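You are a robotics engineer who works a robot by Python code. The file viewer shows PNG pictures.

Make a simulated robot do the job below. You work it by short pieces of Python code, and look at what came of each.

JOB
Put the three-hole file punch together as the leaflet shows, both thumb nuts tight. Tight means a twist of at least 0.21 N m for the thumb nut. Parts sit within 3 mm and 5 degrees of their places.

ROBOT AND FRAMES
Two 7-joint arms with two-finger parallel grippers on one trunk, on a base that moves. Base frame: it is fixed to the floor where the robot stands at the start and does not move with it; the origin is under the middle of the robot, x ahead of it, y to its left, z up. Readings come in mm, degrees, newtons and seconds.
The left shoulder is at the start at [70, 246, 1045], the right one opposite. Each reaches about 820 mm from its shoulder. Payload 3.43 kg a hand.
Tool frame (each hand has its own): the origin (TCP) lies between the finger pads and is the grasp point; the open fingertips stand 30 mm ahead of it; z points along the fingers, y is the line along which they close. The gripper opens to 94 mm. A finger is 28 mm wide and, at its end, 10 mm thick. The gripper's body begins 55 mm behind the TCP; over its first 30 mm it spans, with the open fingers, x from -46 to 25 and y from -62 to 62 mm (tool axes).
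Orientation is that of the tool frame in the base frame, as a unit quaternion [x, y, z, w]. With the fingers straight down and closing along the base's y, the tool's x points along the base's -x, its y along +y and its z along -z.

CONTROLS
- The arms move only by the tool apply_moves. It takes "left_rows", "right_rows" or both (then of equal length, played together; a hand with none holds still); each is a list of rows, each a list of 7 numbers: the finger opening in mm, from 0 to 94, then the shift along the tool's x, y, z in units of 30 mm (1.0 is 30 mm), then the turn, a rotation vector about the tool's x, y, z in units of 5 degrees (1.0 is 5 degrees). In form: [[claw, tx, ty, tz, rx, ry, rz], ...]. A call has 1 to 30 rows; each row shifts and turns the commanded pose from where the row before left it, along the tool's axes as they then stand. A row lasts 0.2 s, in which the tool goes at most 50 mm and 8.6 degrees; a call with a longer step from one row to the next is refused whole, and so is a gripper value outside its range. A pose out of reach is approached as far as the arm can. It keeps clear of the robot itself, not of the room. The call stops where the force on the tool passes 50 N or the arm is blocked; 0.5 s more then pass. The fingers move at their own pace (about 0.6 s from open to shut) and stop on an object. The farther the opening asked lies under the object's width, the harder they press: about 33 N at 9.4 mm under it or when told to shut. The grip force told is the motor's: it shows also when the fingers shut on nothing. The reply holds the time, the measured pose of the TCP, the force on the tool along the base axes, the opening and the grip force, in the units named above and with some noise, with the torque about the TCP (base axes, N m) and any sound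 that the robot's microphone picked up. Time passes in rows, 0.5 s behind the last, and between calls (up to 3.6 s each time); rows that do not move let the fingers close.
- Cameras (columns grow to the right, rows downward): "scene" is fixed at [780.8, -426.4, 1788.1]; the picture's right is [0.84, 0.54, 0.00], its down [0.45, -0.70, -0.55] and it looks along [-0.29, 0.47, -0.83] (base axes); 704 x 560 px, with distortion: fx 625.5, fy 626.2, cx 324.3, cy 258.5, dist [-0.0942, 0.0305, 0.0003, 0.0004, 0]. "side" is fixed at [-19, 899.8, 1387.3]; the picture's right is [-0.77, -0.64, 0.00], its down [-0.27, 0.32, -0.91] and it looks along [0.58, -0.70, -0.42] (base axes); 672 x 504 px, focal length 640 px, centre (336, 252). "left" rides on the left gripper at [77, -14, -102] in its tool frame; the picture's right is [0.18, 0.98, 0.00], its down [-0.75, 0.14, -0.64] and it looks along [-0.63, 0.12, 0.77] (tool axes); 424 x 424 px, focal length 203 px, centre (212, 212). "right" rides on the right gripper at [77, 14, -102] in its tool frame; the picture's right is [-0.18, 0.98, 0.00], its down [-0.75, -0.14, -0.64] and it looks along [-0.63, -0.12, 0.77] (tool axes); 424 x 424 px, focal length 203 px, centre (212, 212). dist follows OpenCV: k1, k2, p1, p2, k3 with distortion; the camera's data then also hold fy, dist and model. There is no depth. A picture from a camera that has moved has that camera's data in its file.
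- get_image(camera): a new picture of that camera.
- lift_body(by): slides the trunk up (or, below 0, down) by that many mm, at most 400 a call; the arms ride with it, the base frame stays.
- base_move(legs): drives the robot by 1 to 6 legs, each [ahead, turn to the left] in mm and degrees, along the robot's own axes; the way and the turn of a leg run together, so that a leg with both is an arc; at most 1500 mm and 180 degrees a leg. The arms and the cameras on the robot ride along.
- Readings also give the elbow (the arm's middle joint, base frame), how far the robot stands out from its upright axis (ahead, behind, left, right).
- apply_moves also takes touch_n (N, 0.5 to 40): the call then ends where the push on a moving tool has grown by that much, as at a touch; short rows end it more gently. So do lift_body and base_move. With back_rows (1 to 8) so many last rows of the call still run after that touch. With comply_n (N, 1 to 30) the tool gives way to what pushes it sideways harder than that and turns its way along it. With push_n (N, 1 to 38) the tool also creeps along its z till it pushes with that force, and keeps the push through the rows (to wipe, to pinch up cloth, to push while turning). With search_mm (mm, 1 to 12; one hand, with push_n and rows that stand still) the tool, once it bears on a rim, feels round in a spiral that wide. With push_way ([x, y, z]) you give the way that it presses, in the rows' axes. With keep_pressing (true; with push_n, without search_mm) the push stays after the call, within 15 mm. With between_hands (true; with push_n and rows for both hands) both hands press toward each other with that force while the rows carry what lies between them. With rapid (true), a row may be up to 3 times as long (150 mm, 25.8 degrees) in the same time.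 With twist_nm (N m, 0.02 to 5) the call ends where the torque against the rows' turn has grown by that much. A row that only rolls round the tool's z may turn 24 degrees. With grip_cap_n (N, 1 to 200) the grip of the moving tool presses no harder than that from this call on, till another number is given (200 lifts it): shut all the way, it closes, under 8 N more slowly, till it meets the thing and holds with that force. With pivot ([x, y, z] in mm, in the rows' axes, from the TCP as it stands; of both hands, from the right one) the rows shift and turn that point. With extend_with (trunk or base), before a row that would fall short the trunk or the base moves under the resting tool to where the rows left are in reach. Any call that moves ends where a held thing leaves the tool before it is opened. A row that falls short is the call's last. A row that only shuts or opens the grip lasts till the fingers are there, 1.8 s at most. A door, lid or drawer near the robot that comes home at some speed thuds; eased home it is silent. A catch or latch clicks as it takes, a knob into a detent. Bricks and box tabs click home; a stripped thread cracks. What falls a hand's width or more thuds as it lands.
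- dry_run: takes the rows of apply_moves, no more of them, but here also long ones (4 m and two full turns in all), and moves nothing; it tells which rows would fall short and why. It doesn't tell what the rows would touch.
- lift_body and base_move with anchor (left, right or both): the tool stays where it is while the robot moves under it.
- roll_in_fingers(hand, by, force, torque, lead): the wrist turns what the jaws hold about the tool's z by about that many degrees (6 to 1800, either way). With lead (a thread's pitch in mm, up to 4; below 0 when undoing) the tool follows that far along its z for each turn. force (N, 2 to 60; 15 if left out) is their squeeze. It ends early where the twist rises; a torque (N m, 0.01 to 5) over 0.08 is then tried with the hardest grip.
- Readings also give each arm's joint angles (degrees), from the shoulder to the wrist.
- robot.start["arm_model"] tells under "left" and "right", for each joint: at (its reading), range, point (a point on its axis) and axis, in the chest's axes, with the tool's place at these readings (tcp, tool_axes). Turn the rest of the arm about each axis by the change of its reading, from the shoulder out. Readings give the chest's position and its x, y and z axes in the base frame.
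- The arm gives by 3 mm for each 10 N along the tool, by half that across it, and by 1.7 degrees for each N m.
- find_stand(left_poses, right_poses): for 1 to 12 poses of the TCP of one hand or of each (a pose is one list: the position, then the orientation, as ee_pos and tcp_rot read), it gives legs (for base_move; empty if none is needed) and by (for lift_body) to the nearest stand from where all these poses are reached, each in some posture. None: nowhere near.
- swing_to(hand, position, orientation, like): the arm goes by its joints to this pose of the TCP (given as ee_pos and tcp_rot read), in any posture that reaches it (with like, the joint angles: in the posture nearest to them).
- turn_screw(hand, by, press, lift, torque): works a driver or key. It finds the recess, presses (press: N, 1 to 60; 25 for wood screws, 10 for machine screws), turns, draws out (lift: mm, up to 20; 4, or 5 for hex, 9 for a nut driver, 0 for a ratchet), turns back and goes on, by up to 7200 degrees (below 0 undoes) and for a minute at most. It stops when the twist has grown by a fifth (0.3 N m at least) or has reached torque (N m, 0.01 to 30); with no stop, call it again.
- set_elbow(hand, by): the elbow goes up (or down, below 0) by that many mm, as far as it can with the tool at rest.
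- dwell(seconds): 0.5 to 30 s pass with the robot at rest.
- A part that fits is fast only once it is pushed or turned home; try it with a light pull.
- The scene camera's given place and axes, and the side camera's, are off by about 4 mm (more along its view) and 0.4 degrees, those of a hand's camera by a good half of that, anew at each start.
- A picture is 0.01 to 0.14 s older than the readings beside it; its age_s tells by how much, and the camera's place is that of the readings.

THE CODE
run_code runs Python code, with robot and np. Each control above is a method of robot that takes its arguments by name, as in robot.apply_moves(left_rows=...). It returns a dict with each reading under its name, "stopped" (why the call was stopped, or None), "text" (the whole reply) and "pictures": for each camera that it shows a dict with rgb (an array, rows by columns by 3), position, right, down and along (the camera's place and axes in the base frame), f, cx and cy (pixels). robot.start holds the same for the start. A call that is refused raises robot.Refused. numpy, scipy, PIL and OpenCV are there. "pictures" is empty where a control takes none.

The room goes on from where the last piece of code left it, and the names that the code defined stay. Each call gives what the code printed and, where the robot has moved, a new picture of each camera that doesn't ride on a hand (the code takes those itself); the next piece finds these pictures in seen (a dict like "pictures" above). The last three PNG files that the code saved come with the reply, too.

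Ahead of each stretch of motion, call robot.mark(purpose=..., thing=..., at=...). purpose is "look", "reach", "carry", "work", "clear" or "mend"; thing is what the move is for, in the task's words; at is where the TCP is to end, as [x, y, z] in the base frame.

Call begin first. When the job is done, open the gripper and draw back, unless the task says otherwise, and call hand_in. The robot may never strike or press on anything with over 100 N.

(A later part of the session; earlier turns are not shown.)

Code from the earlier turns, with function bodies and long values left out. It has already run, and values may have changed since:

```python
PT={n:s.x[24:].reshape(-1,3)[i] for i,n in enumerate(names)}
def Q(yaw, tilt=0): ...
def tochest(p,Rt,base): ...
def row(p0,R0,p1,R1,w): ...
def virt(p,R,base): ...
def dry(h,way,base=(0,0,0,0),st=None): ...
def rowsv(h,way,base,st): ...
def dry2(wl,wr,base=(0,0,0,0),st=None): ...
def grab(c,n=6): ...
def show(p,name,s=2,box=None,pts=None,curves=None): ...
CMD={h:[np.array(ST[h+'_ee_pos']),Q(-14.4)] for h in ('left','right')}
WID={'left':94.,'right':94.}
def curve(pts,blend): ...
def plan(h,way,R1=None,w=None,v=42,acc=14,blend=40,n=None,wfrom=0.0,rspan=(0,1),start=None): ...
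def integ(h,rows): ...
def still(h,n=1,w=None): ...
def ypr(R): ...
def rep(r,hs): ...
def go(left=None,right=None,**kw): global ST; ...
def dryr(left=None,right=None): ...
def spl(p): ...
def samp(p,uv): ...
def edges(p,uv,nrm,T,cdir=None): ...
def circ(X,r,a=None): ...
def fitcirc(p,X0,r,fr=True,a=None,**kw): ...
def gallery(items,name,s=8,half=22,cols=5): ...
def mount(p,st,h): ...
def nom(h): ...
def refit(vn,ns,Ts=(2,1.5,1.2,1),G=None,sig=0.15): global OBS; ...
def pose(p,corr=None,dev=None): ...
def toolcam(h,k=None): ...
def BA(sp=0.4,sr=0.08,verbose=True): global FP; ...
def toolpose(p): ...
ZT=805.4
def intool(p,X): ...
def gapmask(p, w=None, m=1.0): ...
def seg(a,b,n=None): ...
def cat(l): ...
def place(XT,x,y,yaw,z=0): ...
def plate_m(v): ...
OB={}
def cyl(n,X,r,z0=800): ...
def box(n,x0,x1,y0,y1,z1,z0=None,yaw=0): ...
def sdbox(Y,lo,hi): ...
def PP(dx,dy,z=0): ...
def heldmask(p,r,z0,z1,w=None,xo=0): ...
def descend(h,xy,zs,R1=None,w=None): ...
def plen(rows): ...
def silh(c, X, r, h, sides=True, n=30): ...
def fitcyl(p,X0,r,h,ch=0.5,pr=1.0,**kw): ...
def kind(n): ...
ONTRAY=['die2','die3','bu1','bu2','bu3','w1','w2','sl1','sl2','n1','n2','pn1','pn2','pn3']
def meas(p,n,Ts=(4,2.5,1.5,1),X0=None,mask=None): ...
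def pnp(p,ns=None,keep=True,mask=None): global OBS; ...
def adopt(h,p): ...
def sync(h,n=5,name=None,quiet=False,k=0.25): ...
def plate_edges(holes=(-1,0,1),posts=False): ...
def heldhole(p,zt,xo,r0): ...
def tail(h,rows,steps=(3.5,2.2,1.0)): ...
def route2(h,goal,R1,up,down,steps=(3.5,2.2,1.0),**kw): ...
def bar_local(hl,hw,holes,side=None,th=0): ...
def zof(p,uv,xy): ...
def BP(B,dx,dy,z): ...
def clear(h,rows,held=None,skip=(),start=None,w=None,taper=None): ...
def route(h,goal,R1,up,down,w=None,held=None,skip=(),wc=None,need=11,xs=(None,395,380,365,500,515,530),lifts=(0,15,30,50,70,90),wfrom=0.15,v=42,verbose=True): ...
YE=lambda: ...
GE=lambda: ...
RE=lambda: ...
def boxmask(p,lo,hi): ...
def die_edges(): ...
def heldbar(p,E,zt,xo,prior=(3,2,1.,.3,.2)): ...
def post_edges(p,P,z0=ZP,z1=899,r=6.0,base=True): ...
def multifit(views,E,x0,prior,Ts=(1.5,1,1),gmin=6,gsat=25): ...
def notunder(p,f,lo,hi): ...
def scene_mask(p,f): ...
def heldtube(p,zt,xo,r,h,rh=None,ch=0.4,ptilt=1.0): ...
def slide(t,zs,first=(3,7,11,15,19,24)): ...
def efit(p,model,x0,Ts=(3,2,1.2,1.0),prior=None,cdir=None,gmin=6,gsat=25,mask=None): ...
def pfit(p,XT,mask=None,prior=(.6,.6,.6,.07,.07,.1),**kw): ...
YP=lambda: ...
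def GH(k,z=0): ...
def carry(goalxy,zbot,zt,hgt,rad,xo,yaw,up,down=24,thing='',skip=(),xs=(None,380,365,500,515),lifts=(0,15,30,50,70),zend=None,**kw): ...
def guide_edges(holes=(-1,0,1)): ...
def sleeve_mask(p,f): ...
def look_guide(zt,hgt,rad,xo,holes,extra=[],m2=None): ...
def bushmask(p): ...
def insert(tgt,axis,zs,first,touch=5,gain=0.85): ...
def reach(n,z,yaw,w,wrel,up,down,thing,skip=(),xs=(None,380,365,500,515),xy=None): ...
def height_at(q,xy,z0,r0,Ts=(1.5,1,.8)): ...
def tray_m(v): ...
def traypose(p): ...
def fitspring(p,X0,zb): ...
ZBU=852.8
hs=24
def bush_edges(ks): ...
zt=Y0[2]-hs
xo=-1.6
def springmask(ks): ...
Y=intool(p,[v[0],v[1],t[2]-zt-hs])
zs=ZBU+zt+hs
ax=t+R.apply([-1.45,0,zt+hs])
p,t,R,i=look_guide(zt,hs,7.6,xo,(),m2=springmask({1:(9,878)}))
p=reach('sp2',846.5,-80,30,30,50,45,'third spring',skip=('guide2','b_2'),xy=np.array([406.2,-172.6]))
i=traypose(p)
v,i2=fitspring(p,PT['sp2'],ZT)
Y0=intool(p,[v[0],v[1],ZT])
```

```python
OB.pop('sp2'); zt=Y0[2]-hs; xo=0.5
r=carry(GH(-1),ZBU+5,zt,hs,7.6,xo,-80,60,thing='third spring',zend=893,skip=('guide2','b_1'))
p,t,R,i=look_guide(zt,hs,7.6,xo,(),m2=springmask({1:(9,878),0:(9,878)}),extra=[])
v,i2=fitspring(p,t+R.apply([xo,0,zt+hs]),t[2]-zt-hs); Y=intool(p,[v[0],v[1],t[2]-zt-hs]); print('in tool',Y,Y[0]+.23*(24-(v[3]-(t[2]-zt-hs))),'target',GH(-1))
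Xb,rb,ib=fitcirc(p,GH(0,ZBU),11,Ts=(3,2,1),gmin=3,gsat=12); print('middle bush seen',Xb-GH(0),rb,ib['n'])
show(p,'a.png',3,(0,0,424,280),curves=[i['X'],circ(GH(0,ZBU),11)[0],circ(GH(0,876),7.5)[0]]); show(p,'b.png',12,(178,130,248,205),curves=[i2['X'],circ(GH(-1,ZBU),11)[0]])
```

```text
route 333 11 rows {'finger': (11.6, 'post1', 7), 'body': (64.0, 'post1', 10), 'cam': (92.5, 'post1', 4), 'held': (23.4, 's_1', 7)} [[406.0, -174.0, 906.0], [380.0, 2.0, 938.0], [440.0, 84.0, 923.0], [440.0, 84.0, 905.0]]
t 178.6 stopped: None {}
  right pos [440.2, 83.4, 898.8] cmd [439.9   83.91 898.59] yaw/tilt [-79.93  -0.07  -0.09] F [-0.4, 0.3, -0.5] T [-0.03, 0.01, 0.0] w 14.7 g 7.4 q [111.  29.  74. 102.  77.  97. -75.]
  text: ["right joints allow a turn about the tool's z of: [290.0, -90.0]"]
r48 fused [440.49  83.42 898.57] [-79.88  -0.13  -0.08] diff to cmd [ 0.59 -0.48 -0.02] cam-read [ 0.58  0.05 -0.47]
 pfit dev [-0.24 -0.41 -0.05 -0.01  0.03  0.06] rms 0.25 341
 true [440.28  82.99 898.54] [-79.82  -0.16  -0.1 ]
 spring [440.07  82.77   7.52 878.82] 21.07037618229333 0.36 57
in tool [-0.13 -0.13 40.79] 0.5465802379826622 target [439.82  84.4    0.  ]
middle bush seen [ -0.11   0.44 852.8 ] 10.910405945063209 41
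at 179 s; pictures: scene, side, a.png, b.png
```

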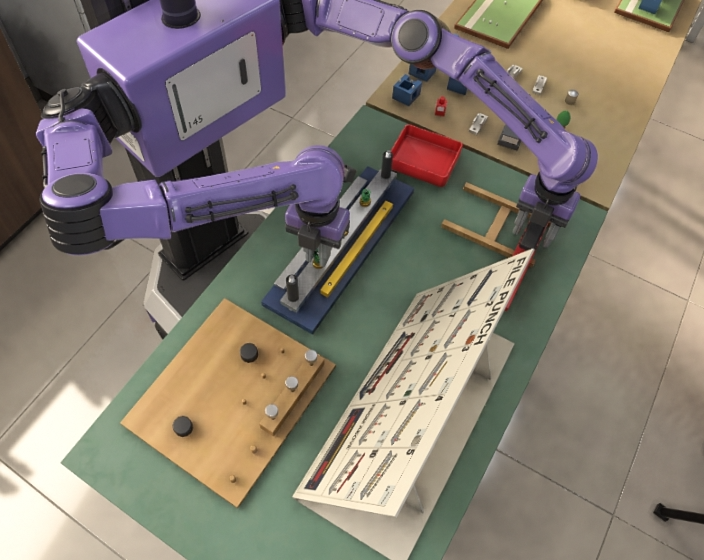

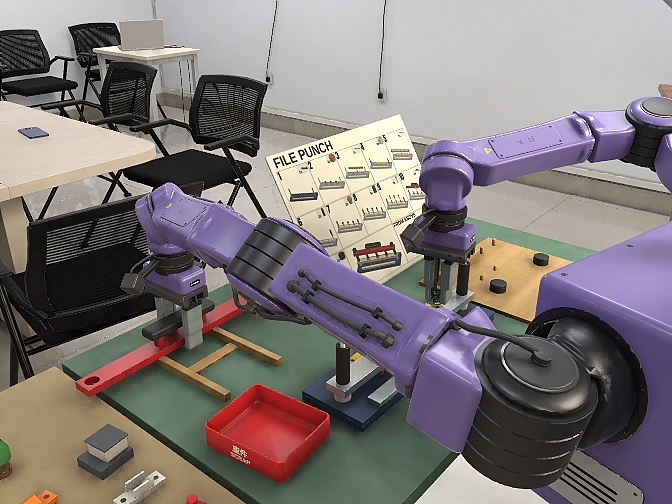

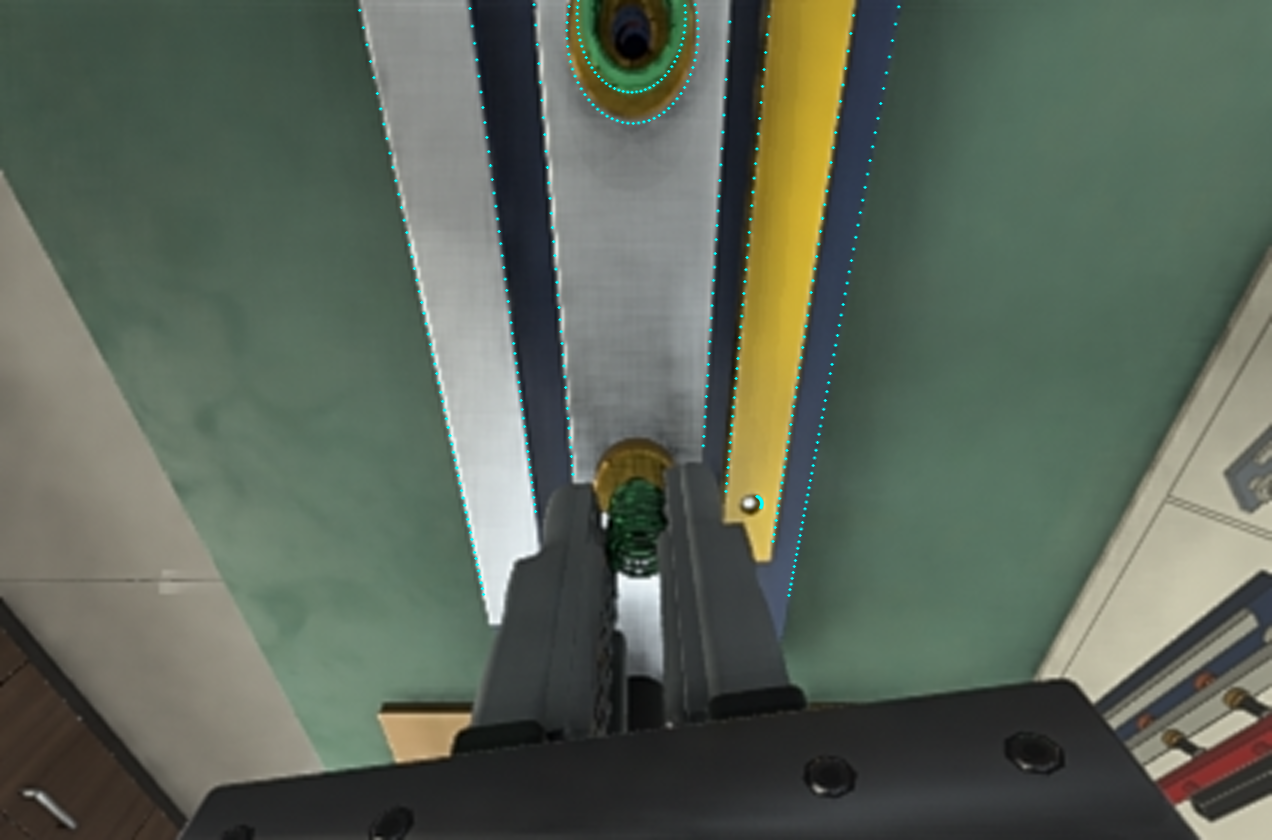

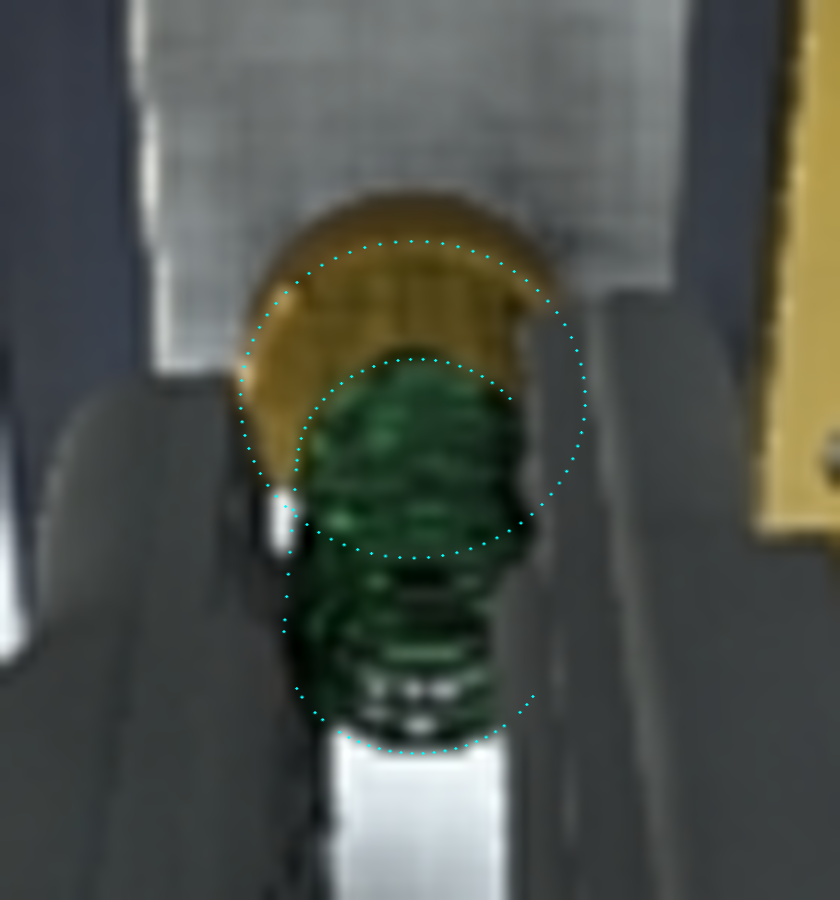

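```python
import inspect
print(t,R.as_quat(),zt,hs,xo)
```

```text
[440.28  82.99 898.54] [ 0.64  0.77 -0.   -0.  ] 16.785098856657427 24 0.5
at 179 s; pictures: none, as the robot has not moved
```

```python
zs=ZBU+zt+hs; ax=t+R.apply([0.5,0,zt+hs]); print(ax,GH(-1),zs)
r=insert(GH(-1)+[0,.1,0],ax,zs,(1,2.5),touch=2.5)
p,t,R,i=look_guide(zt,hs,7.6,xo,(),m2=springmask({0:(7.6,877),1:(7.6,877),-1:(7.6,877)}))
show(p,'a.png',3,(0,0,424,300))
```

```text
[440.08  83.41 857.75] [439.82  84.4    0.  ] 893.5850988566574
t 180.4 stopped: stopped in row 6 (right hand): the force on the tool changed by as much as was asked; the commanded pose now lies on the row's line, as far along as the tool got {}
  right pos [440.9, 85.3, 892.9] cmd [440.9  85.3 892.9] yaw/tilt [-79.93  -0.07  -0.09] F [0.5, 0.4, 0.7] T [0.0, -0.01, 0.01] w 14.7 g 7.9 q [110.  28.  74. 102.  77.  97. -74.]
  text: ["right joints allow a turn about the tool's z of: [290.0, -100.0]", "stopped in row 6 (right hand): the force on the tool changed by as much as was asked; the commanded pose now lies on the row's line, as far along as the tool got"]
 seat expected 893.6
r49 fused [440.38  85.13 892.95] [-79.9   -0.12  -0.11] diff to cmd [-0.52 -0.17  0.05] cam-read [-1.04 -0.34  0.1 ]
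 pfit dev [-0.38 -0.16  0.21 -0.    0.03  0.08] rms 0.24 329
 true [440.05  84.96 893.17] [-79.83  -0.15  -0.11]
at 180 s; pictures: scene, side, a.png
```

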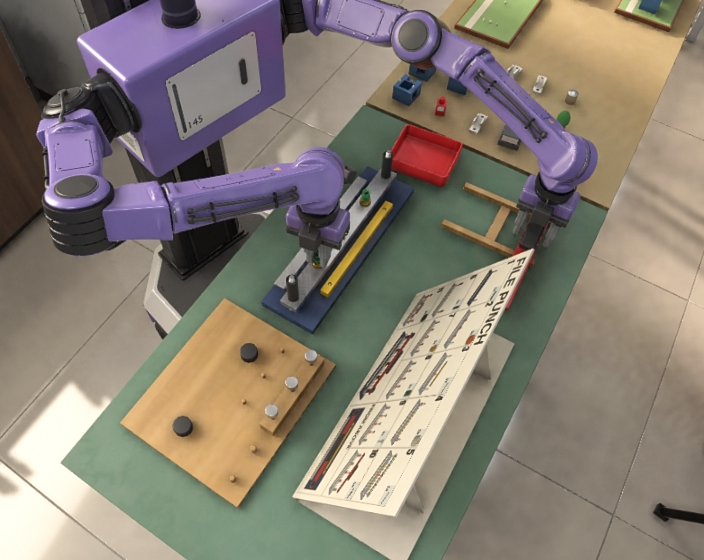

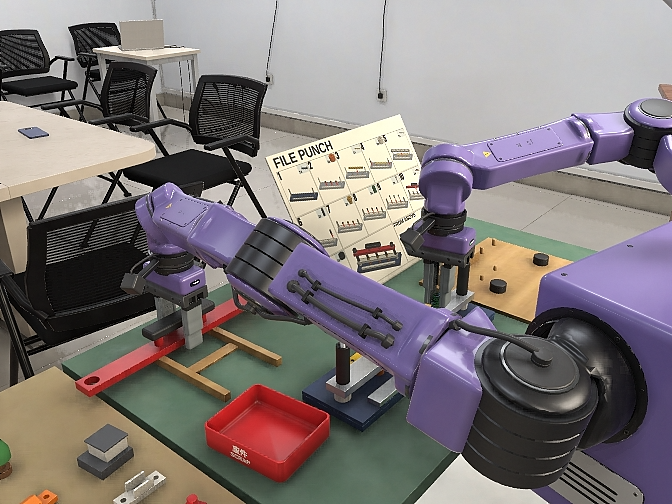

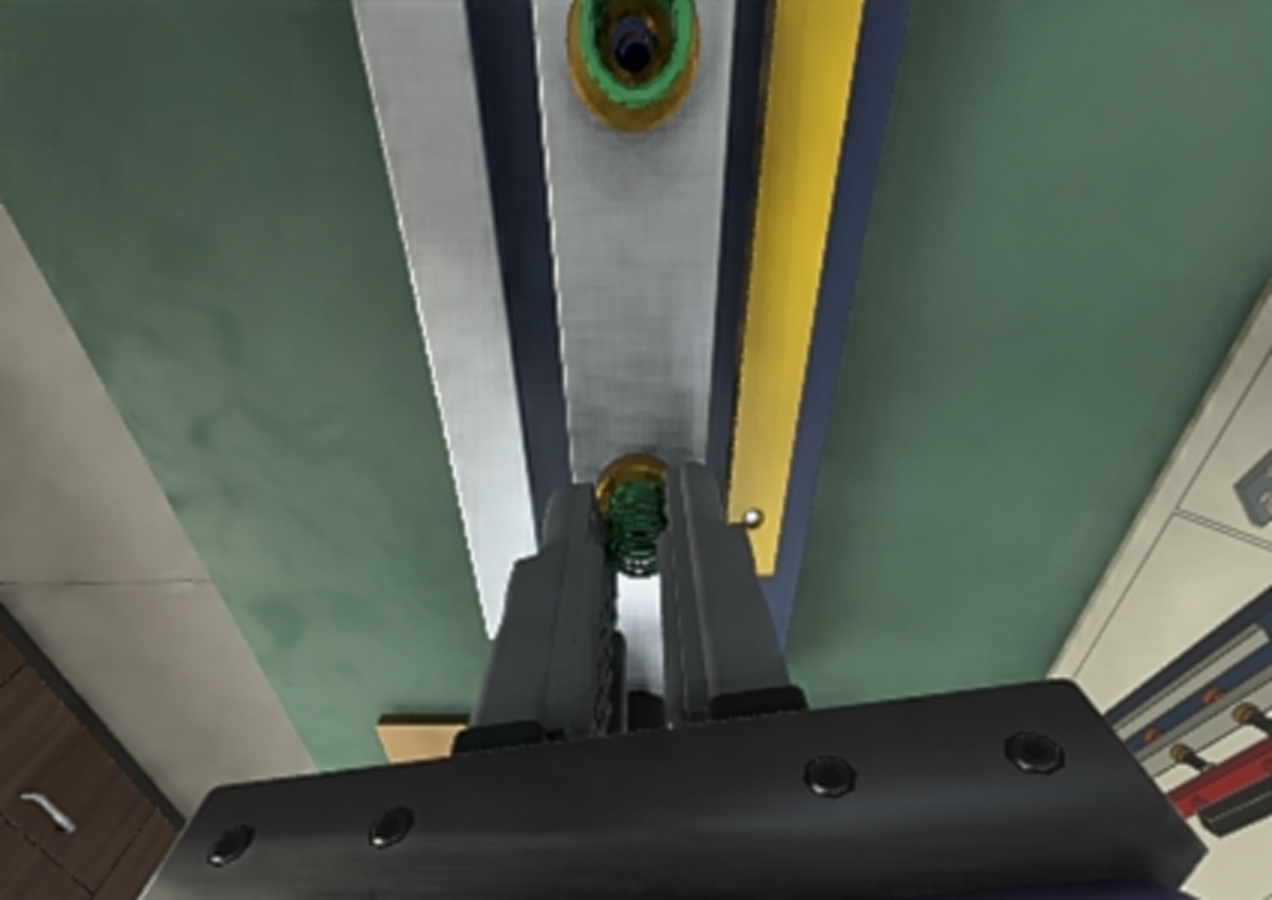

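```python
cyl('sp_1',GH(-1,877.5),7.6,853)
print(PT['pn1'],PT['pn2'],PT['pn3'], list(OB))
p=reach('pn1',876,-80,38,30,52,30,'punch pin',skip=('sp_1',))
```

```text
[530.18 -79.64 862.54] [ 529.64 -134.71  862.53] [ 528.87 -189.78  862.51] ['n1', 'n2', 'pn1', 'pn2', 'pn3', 'post1', 'post2', 'peg0', 'peg1', 'peg2', 'rack', 'strip', 'leaflet', 'red', 'handle', 'bin', 'yellow', 'guide2', 's_1', 'peg3', 's_2', 'peg4', 'b_1', 'b_2', 'b_3', 'sp_3', 'sp_2', 'sp_1']
route 255 9 rows {'finger': (16.8, 's_1', 3), 'body': (56.1, 'post1', 0), 'cam': (92.9, 'post1', 8)} [[440.0, 85.0, 945.0], [515.0, 2.0, 945.0], [530.0, -80.0, 906.0], [530.0, -80.0, 883.0]]
{'finger': (10.1, 'b_1', 0), 'body': (46.1, 'post1', 0), 'cam': (80.0, 'post1', 12)}
t 183.6 stopped: None {}
  right pos [529.6, -78.6, 876.8] cmd [530.18 -79.64 876.  ] yaw/tilt [-80.34  -0.16  -0.01] F [-0.2, -0.5, 0.0] T [-0.02, -0.03, 0.02] w 37.9 g 0.0 q [ 108.   33.   66.   77.   78.   97. -104.]
  text: ["right joints allow a turn about the tool's z of: [280.0, -60.0]"]
r50 fused [529.68 -79.06 877.13] [-80.33  -0.11  -0.09] diff to cmd [-0.5   0.59  1.13] cam-read [ 0.16 -0.92  0.66]
 pnp dev [-0.35 -0.05 -0.39  0.03 -0.03 -0.03] [('n1', np.float64(14.9), [-0.1, -0.1]), ('pn1', np.float64(9.8), [0.1, 0.1])]
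 true [529.34 -79.05 876.7 ] [-80.36  -0.08  -0.06]
at 184 s; pictures: scene, side, a.png
```

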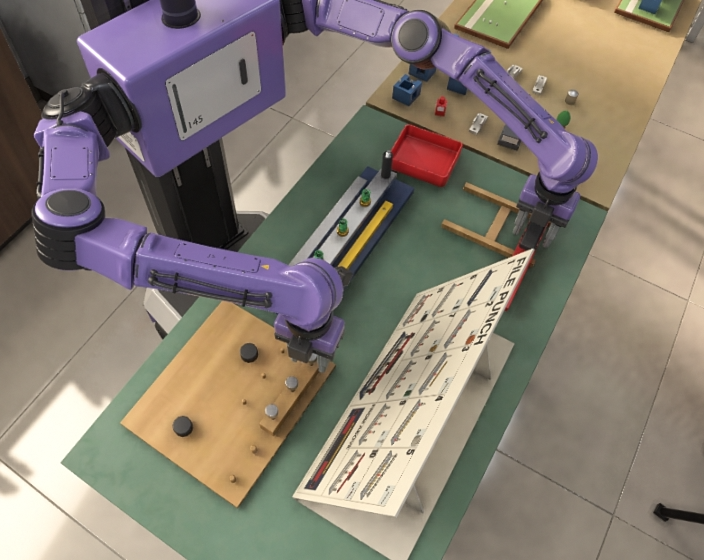

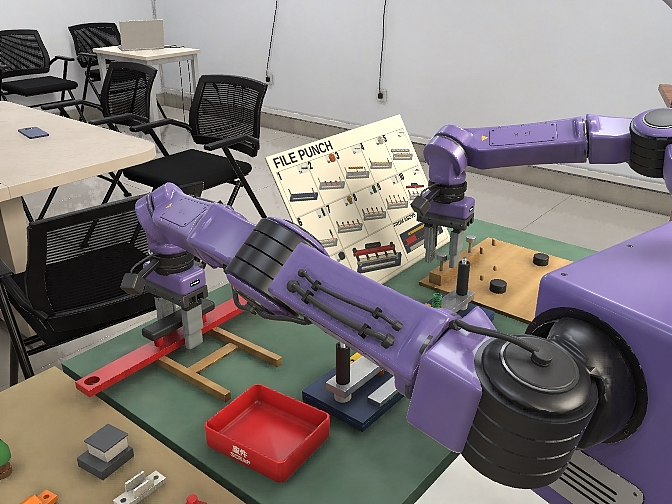

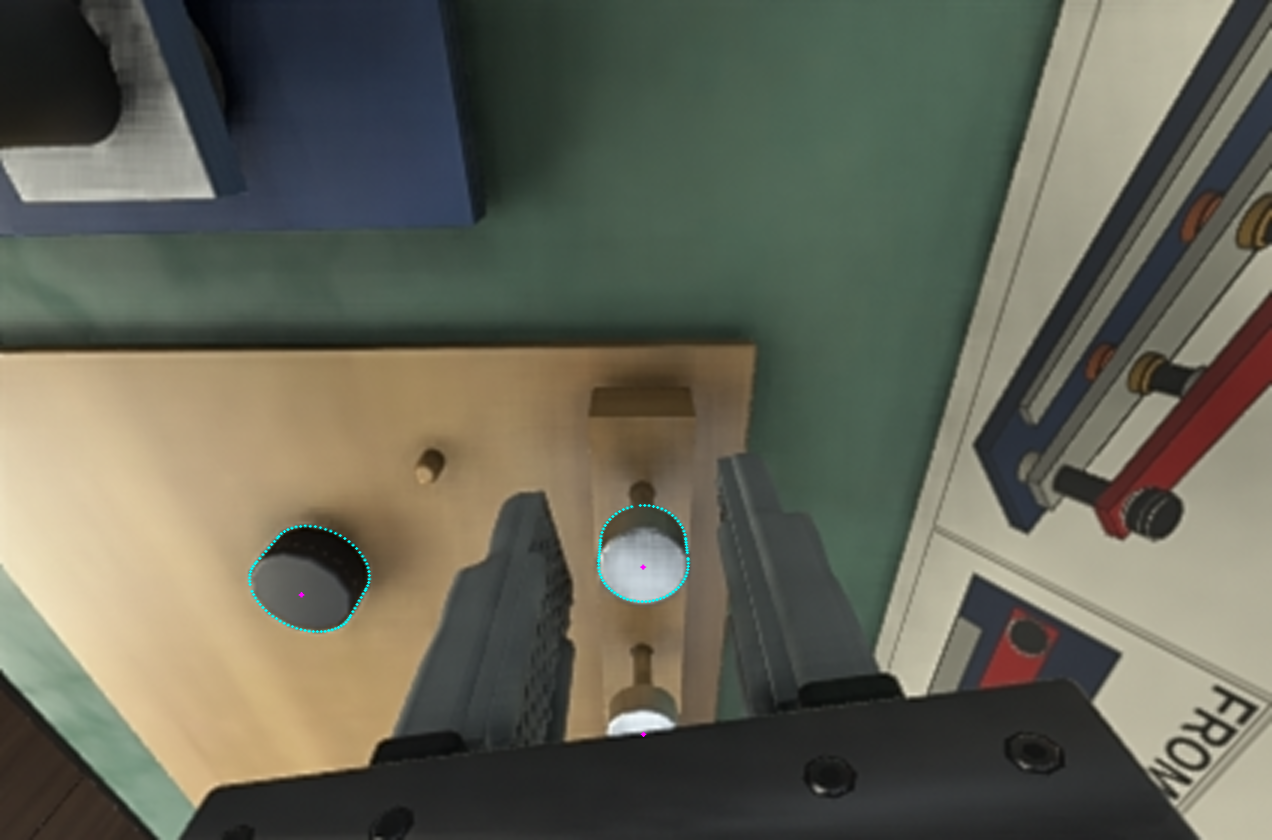

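```python
X,r_,i,ok=meas(p,'pn1'); print(X,r_,ok,intool(p,X))
show(p,'a.png',10,(185,145,245,255),curves=[silh(p,X,r_,10)] if False else [],pts=[X,[X[0],X[1],828],[PT['pn2'][0],PT['pn2'][1],828]])
pA=p
```

```text
[530.25 -79.57 862.54] 9.799178951353994 True [-0.65  0.83 14.15]
at 184 s; pictures: a.png
```

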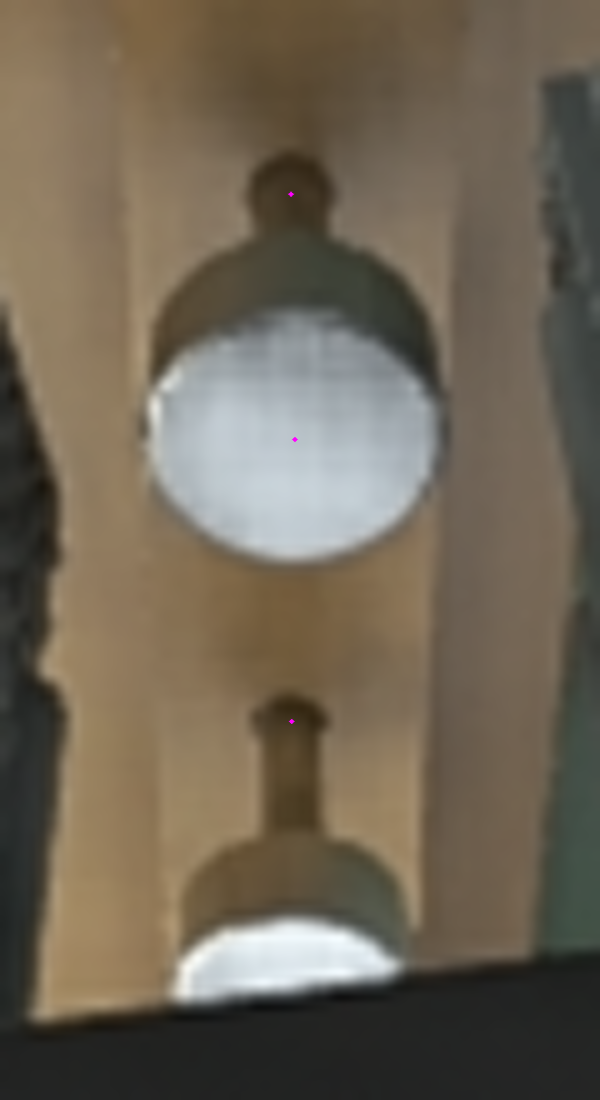

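```python
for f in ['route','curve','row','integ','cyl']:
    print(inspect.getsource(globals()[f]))
zt=14.15; xo=-0.65; LP=57
OBk=OB.pop('pn1'); 
goal=np.r_[GH(1)[:2],883+zt+LP]-Q(-80).apply([xo,0,0])
rows=route2('right',goal,Q(-80),75,14,held=([xo-5,-5,zt],[xo+5,5,zt+LP]),wc=20,skip=('rack','sp_3'),xs=(None,380,365,500,515),lifts=(0,15,30,50,70))
for k in range(1,len(rows)+1): print(integ('right',rows[:k])[0])
OB['pn1']=OBk
```

```text
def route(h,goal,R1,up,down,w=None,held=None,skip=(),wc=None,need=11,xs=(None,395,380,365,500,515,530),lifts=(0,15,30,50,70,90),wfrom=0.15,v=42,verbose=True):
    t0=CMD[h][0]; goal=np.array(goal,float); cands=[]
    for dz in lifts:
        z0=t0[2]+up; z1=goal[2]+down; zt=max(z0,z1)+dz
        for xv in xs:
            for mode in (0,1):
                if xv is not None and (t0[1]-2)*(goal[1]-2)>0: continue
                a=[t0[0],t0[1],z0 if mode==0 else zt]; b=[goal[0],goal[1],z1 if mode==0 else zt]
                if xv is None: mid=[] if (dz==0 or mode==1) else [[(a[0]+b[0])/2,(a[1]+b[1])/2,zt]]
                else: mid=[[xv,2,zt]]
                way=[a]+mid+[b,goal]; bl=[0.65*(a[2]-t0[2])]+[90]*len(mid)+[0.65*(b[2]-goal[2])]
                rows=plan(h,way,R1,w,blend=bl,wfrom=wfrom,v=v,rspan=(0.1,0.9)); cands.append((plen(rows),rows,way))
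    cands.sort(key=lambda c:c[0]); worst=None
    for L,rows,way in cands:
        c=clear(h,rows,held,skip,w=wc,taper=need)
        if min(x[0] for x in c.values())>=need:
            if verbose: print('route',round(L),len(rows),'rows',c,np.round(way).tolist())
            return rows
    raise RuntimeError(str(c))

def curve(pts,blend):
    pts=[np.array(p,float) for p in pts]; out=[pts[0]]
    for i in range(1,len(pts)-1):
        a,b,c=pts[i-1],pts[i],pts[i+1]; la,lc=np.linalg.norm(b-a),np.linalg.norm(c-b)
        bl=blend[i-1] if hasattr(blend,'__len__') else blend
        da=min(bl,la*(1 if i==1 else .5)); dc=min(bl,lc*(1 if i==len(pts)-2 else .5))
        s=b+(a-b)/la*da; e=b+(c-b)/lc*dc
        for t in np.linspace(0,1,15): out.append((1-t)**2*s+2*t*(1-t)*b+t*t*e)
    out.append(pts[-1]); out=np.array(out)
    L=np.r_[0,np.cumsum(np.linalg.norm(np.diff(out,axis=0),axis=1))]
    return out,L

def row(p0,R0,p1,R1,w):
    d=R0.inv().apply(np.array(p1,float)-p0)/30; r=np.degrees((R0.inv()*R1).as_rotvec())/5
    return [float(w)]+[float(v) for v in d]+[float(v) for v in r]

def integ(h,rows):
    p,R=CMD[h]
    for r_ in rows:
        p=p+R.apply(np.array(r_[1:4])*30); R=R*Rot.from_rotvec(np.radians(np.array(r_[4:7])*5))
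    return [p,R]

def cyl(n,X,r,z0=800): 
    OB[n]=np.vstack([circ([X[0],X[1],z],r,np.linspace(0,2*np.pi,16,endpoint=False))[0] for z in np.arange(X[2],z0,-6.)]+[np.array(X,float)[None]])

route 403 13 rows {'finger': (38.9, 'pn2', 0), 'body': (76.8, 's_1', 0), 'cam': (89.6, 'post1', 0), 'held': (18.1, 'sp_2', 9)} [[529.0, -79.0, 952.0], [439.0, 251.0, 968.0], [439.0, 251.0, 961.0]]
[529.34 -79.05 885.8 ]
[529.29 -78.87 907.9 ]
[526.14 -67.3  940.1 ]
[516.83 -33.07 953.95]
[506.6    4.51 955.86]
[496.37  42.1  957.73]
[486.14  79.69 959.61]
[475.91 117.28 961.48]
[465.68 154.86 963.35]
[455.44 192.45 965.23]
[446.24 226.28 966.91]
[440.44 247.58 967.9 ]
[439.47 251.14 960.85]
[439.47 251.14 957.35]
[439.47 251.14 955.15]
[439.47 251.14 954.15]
at 184 s; pictures: none, as the robot has not moved
```

```python
def carry_pin(n,k,Y,zt,LP,hover=883,yaw=-80,dy=0.7,**kw):
    OB.pop(n,None)
    if n in ONTRAY: ONTRAY.remove(n)
    xo=Y[0]; t0,R0=CMD['right']; sh=R0.apply([0,Y[1]*dy,0])
    cl=[row(t0,R0,t0+sh,R0,0)] if abs(Y[1])>0.6 else still('right',1,0)
    if len(cl) and abs(Y[1])>0.6: cl+=still('right',1,0)
    st=integ('right',cl); WID['right']=0
    goal=np.r_[GH(k)[:2],hover+zt+LP]-Q(yaw).apply([xo,0,0])
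    rows=plan('right',[st[0]+[0,0,82],goal+[0,0,15],goal+[0,0,6.7]],Q(yaw),blend=[44,5.4],rspan=(.15,.9),start=st)
    rows=tail('right',cl+rows)
    c=clear('right',rows,held=([xo-4,-4,zt],[xo+4,4,zt+LP]),skip=('rack','sp_%d'%(k+2)),w=20); print(c); assert min(v[0] for v in c.values())>8
    d=dryr(right=rows+[[0,0,0,1.2,0,0,0]]); assert 'every' in d,d
    robot.mark(purpose='carry',thing='punch pin',at=[round(goal[0]),round(goal[1]),round(887+zt)])
    return go(right=rows,**kw)
Y=intool(pA,X)
r=carry_pin('pn1',1,Y,zt,LP,grip_cap_n=200)
def pinmask(ks,L=57):
    def mk(p):
        a=heldmask(p,10,zt,zt+10,xo=xo); b=heldmask(p,3,zt+10,zt+L,xo=xo); c=pose(p)[1]
        def g(X,uv):
            ok=a(X,uv)*b(X,uv)
            for s in np.linspace(0.4,0.998,90):
                Z=c+(X-c)*s
                for k in (-1,0,1):
                    d=np.hypot(*(Z[:,:2]-GH(k)[:2]).T); ok[(d<12)&(Z[:,2]<854)&(Z[:,2]>843)]=0
                    if k in ks: ok[(d<ks[k][0])&(Z[:,2]<ks[k][1])&(Z[:,2]>850)]=0
            return ok
        return g
    return mk
SPR={0:(7.6,877),1:(7.6,877),-1:(7.6,877)}
p,t,R,i=look_guide(zt,10,10,xo,(),m2=pinmask(SPR))
show(p,'a.png',3,(0,0,424,300),curves=[i['X']])
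show(p,'b.png',12,(185,130,245,215),pts=[GH(1,877),GH(1,ZBU),t+R.apply([xo,0,zt]),t+R.apply([xo,0,zt+57])])
```

```text
{'finger': (30.2, 'pn2', 1), 'body': (67.5, 's_1', 0), 'cam': (80.0, 'post1', 0), 'held': (20.7, 'sp_2', 11)}
t 188.1 stopped: None {}
  right pos [441.5, 251.4, 954.3] cmd [439.47 251.14 954.15] yaw/tilt [-80.35  -0.25   0.06] F [0.5, -0.1, -0.3] T [-0.01, -0.04, 0.0] w 18.2 g 32.7 q [113.   1.  82.  83.  82. 104. -67.]
  text: ["right joints allow a turn about the tool's z of: [240.0, -100.0]"]
r51 fused [441.56 251.05 954.82] [-80.33  -0.25  -0.08] diff to cmd [ 2.09 -0.09  0.67] cam-read [ 0.13 -0.7   1.03]
 pfit dev [-0.2  -0.01 -0.36  0.01  0.04 -0.  ] rms 0.31 416
 true [441.28 251.06 954.45] [-80.33  -0.29  -0.07]
at 188 s; pictures: scene, side, a.png, b.png
```

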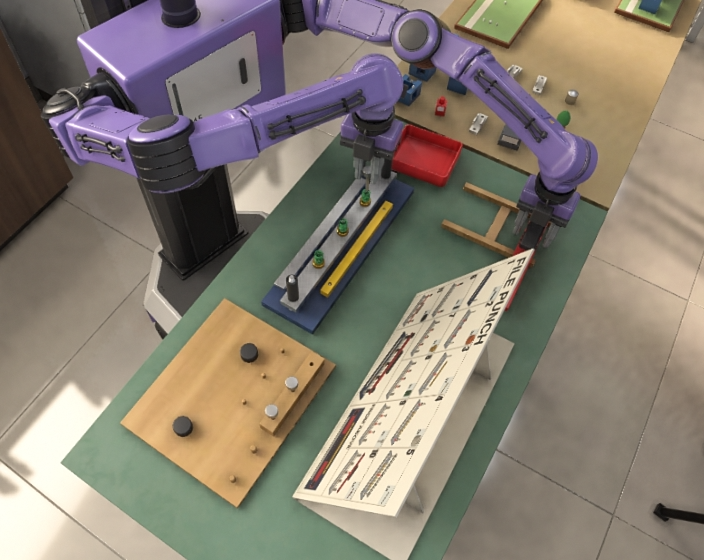

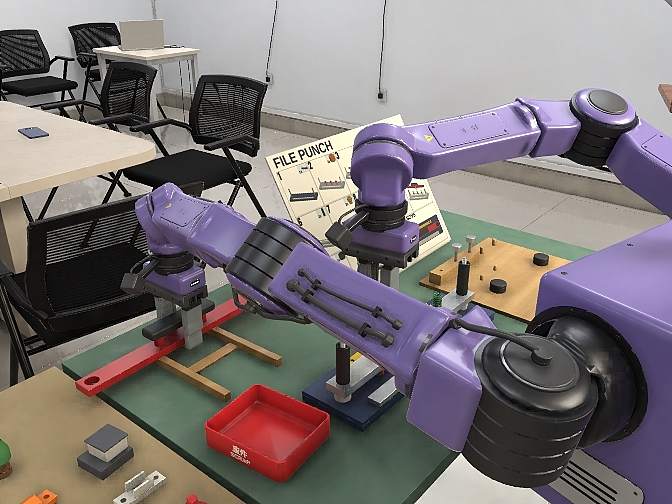

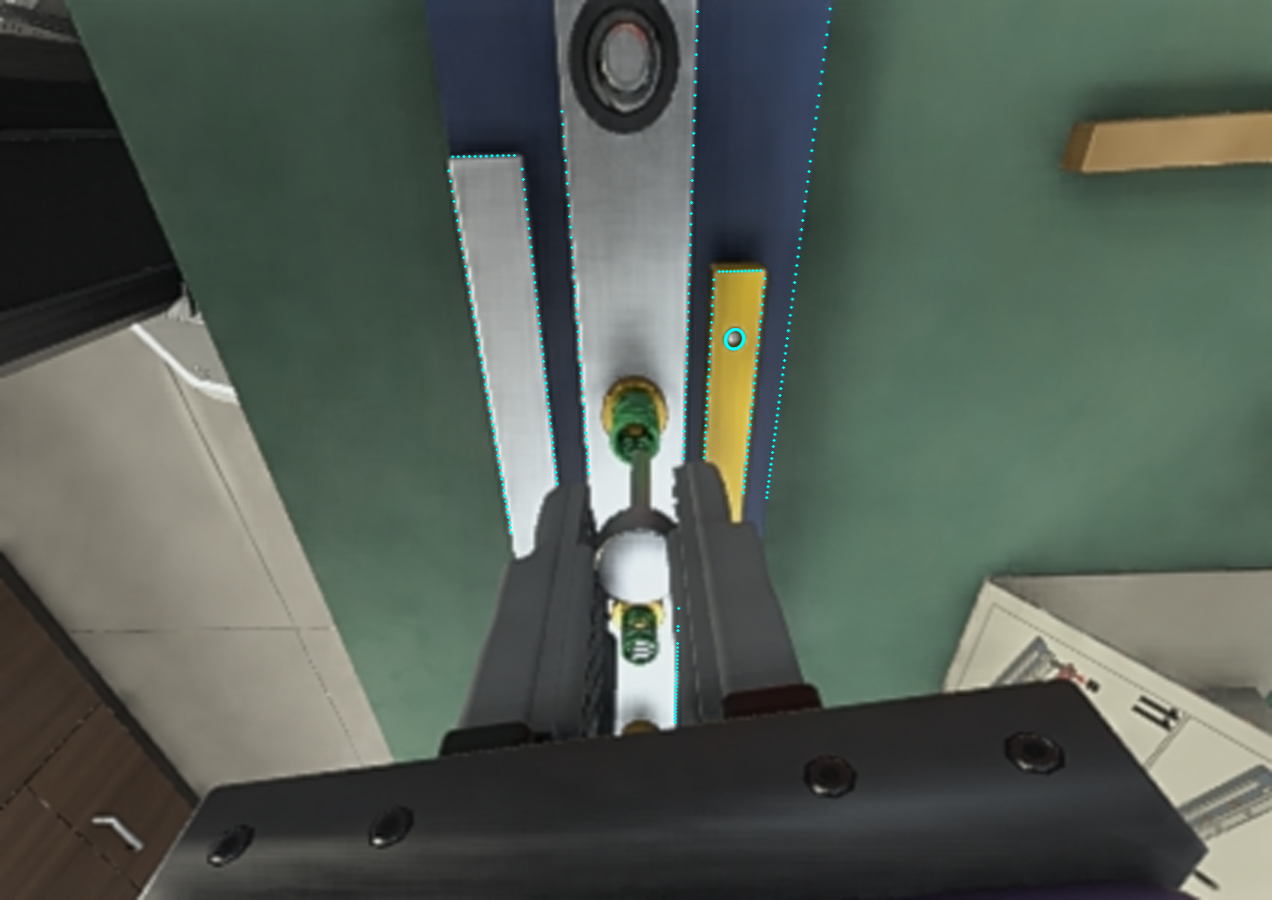

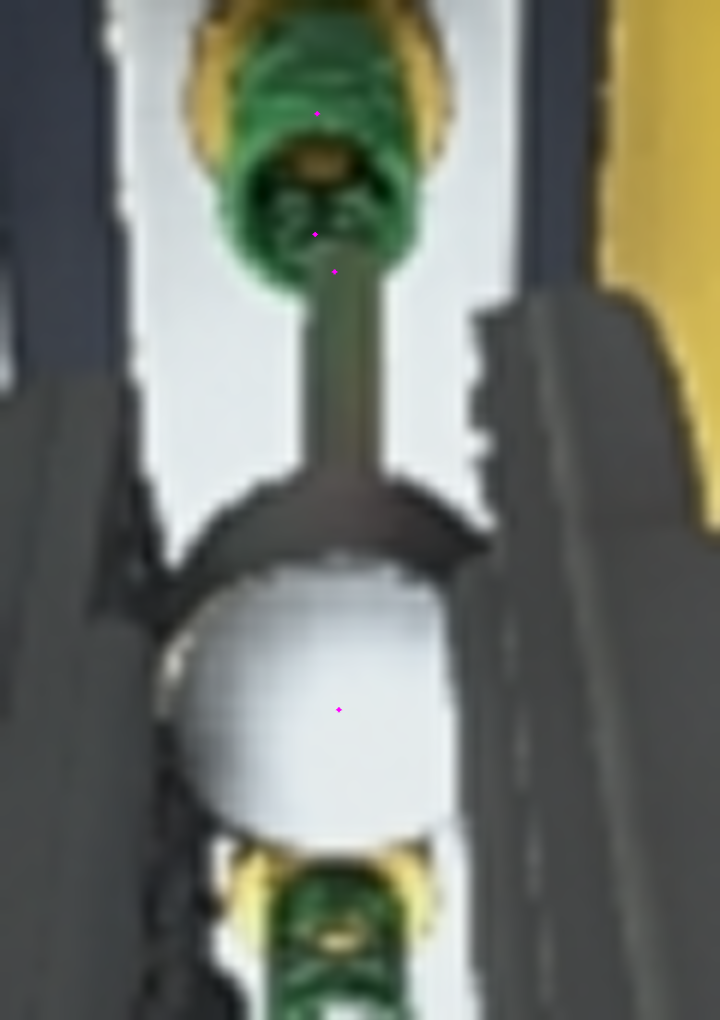

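```python
def heldpin(p,zt,xo,L=57,pL=0.3,ptilt=1.0,rs=3.0):
    t,R=toolpose(p); c=toolcam(p['cam'])[1]; F=np.diag([1,1,-1.])
    def m(v):
        # v: x,y,tiltx,tilty,rhead,rshank,L
        H,HT=silh(c@F,[0,0,-(zt+.4)],v[4],9.2)
        top=circ([0,0,-(zt+.2)],v[4]-.2)
        d=np.array(c[:2]); a0=np.arctan2(d[1],d[0]); b=np.arccos(v[5]/np.linalg.norm(d)); l=[(H,HT),top]
        for s in (-1,1):
            e=v[5]*np.array([np.cos(a0+s*b),np.sin(a0+s*b),0]); l.append(seg(e-[0,0,zt+27],e-[0,0,zt+v[6]-2],24))
        l.append(circ([0,0,-(zt+v[6]-.4)],v[5]-.3,a0+np.linspace(-1.1,1.1,10)))
        X,Tn=cat(l); X=X@F; Tn=Tn@F; dz=X[:,2]-zt-5
        X=X+np.stack([v[0]+np.radians(v[2])*dz,v[1]+np.radians(v[3])*dz,0*dz],1)
        return t+R.apply(X),R.apply(Tn)
    v,i=efit(p,m,[xo,0,0,0,9.8,rs,L],Ts=(2.5,1.5,1.2,1),prior=[1.5,.4,ptilt,1,.1,.3,pL],gmin=3,gsat=12,mask=gapmask(p,m=.5))
    tip=np.array([v[0]+np.radians(v[2])*(v[6]-5),v[1]+np.radians(v[3])*(v[6]-5),zt+v[6]])
    print(' held pin',v,round(i['rms'],2),i['n'],'tip tool',tip,'tip',t+R.apply(tip)); return t+R.apply(tip),v,i
B,v,i1=heldpin(p,zt,xo); B2,v2,i2=heldpin(p,zt,xo,pL=3,ptilt=.1)
Xs,r_,i3=fitcyl(p,GH(1,877),7.6,24,gmin=3,gsat=12); print(Xs,r_,i3['rms'],i3['n'],GH(1))
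Xb,rb,i4=fitcirc(p,GH(1,ZBU-.3),11,gmin=3,gsat=12); print(Xb,rb,i4['rms'],i4['n'])
show(p,'b.png',12,(185,120,245,205),curves=[i1['X'],i3['X'],i4['X']])
```

```text
 held pin [-0.84 -0.12  0.02  0.89  9.76  2.76 57.09] 0.26 141 tip tool [-0.82  0.68 71.24] tip [441.73 250.28 883.2 ]
 held pin [-0.84 -0.12 -0.02  0.85  9.77  2.76 57.4 ] 0.27 142 tip tool [-0.86  0.66 71.55] tip [441.72 250.23 882.89]
[439.93 253.18 877.  ] 7.637891916089928 0.38906452079869613 74 [439.58 250.5    0.  ]
[439.65 252.27 852.5 ] 11.379275225437993 0.38478304758449405 68
at 188 s; pictures: b.png
```

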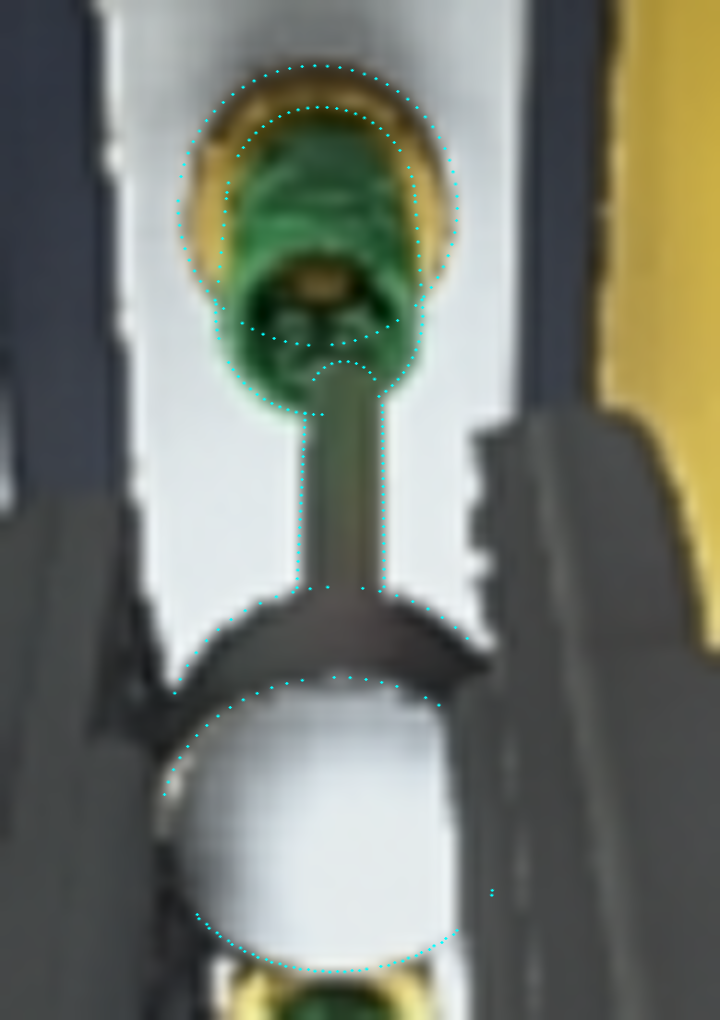

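```python
tipT=np.array([-0.83,0.6,zt+57.0])
def pin_down1(k,tipT,ztip=856.5,gain=0.9,dy=0.2):
    t,R=CMD['right']; tip=t+toolR.apply(tipT); d=(GH(k)[:2]+[0,dy]-tip[:2])*gain; zend=t[2]-(tip[2]-ztip)
    print(' corr',d,'tip',tip)
    zz=[t[2]-1.0,t[2]-3]+list(np.linspace(t[2]-3,zend+1.5,int((t[2]-3-zend-1.5)/4.8)+2)[1:])+[zend]
    return go(right=descend('right',t[:2]+d,zz),touch_n=3)
toolR=R
r=pin_down1(1,tipT)
p,t,R,i=look_guide(zt,10,10,xo,(),m2=pinmask(SPR)); toolR=R
print('tip',t+R.apply(tipT),'head',t+R.apply([xo,0,zt]),GH(1))
show(p,'b.png',12,(185,130,245,215),pts=[GH(1,877),GH(1,ZBU),t+R.apply([xo,0,zt]),t+R.apply(tipT)])
```

```text
corr [-1.86  0.41] tip [441.65 250.25 883.3 ]
t 190.1 stopped: None {}
  right pos [437.4, 250.1, 927.2] cmd [439.42 251.46 927.65] yaw/tilt [-80.34  -0.06  -0.25] F [0.7, -0.1, -0.2] T [0.01, -0.02, -0.01] w 18.2 g 33.5 q [111.   1.  81.  85.  80. 101. -64.]
  text: ["right joints allow a turn about the tool's z of: [240.0, -100.0]"]
r52 fused [437.16 250.87 927.34] [-80.39  -0.11  -0.14] diff to cmd [-2.26 -0.6  -0.31] cam-read [-0.48  1.53  0.28]
 pfit dev [ 0.98  0.62  0.09  0.03 -0.    0.02] rms 0.3 361
 true [438.16 251.53 927.39] [-80.37  -0.11  -0.12]
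tip [438.76 250.67 856.24] head [438.24 250.86 913.24] [439.58 250.5    0.  ]
at 190 s; pictures: scene, side, b.png
```

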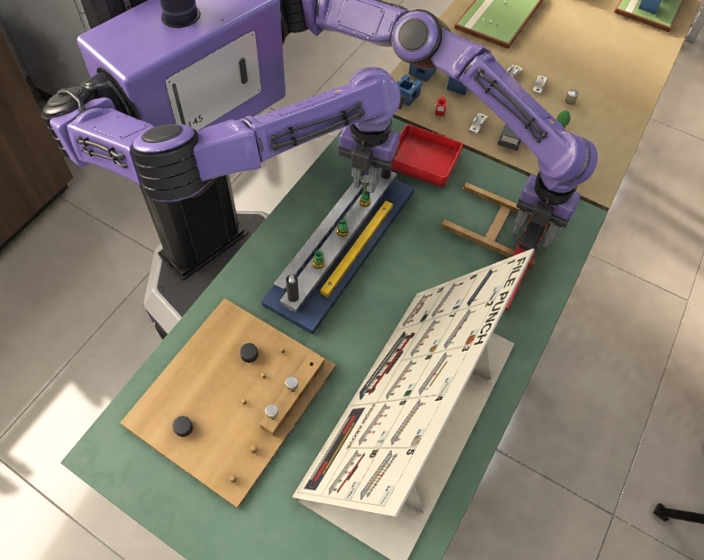

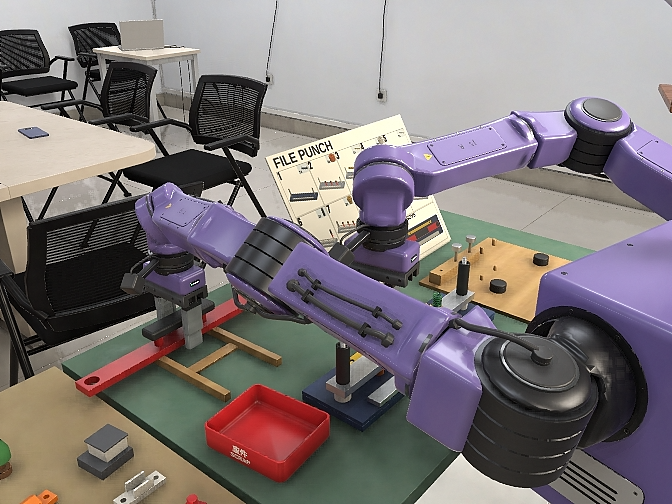

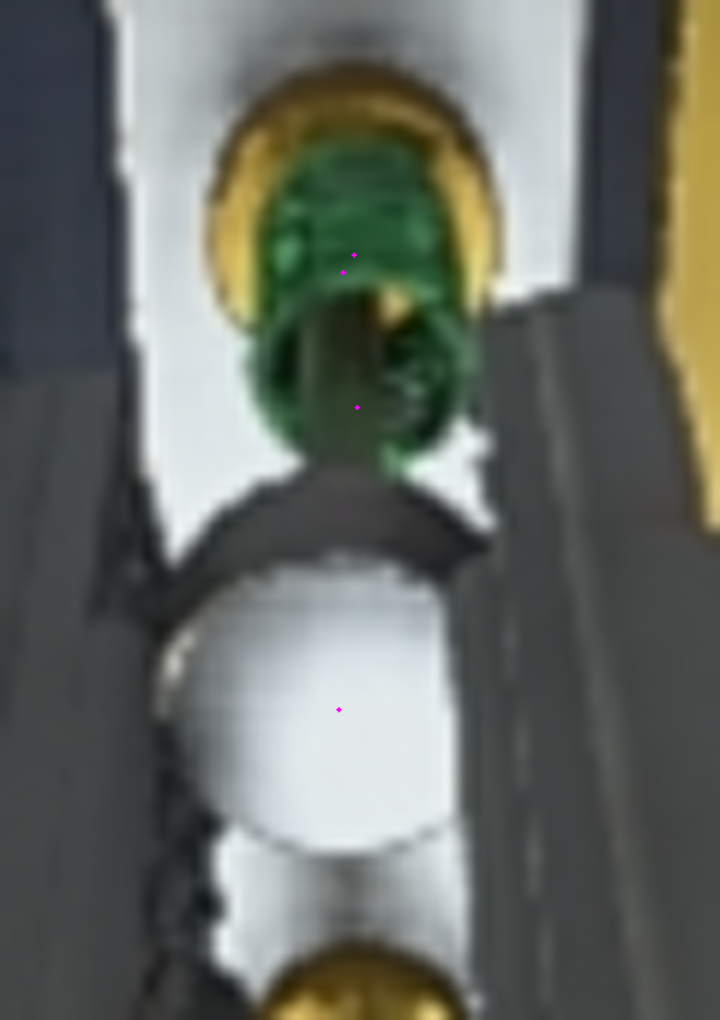

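```python
zs=877+10+zt
r=insert(GH(1)+[0,.2,0],t+R.apply(tipT),zs,(0.7,1.7,3.2,5,7.5),touch=3)
p,t,R,i=look_guide(zt,10,10,xo,(),m2=pinmask(SPR)); toolR=R
print('tip',t+R.apply(tipT),'head',t+R.apply([xo,0,zt]),GH(1))
show(p,'b.png',12,(185,130,245,215),pts=[GH(1,877),GH(1,ZBU),t+R.apply([xo,0,zt]),t+R.apply(tipT)])
```

```text
t 193.2 stopped: stopped in row 12 (right hand): the force on the tool changed by as much as was asked; the commanded pose now lies on the row's line, as far along as the tool got {}
  right pos [440.1, 249.5, 899.9] cmd [440.1 249.5 899.9] yaw/tilt [-80.34  -0.24  -0.1 ] F [0.8, 0.0, 1.0] T [0.01, 0.01, 0.0] w 18.2 g 33.0 q [108.   1.  79.  86.  79.  98. -62.]
  text: ["right joints allow a turn about the tool's z of: [240.0, -110.0]", "stopped in row 12 (right hand): the force on the tool changed by as much as was asked; the commanded pose now lies on the row's line, as far along as the tool got"]
 seat expected 901.1
r53 fused [439.51 250.13 900.11] [-80.3   -0.15  -0.12] diff to cmd [-0.59  0.63  0.21] cam-read [-1.19  1.25  0.41]
 pfit dev [-0.58  0.4   0.51  0.    0.06  0.01] rms 0.29 333
 true [438.83 250.53 900.62] [-80.3   -0.21  -0.12]
tip [439.29 249.67 829.47] head [438.88 249.86 886.47] [439.58 250.5    0.  ]
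at 193 s; pictures: scene, side, b.png
```

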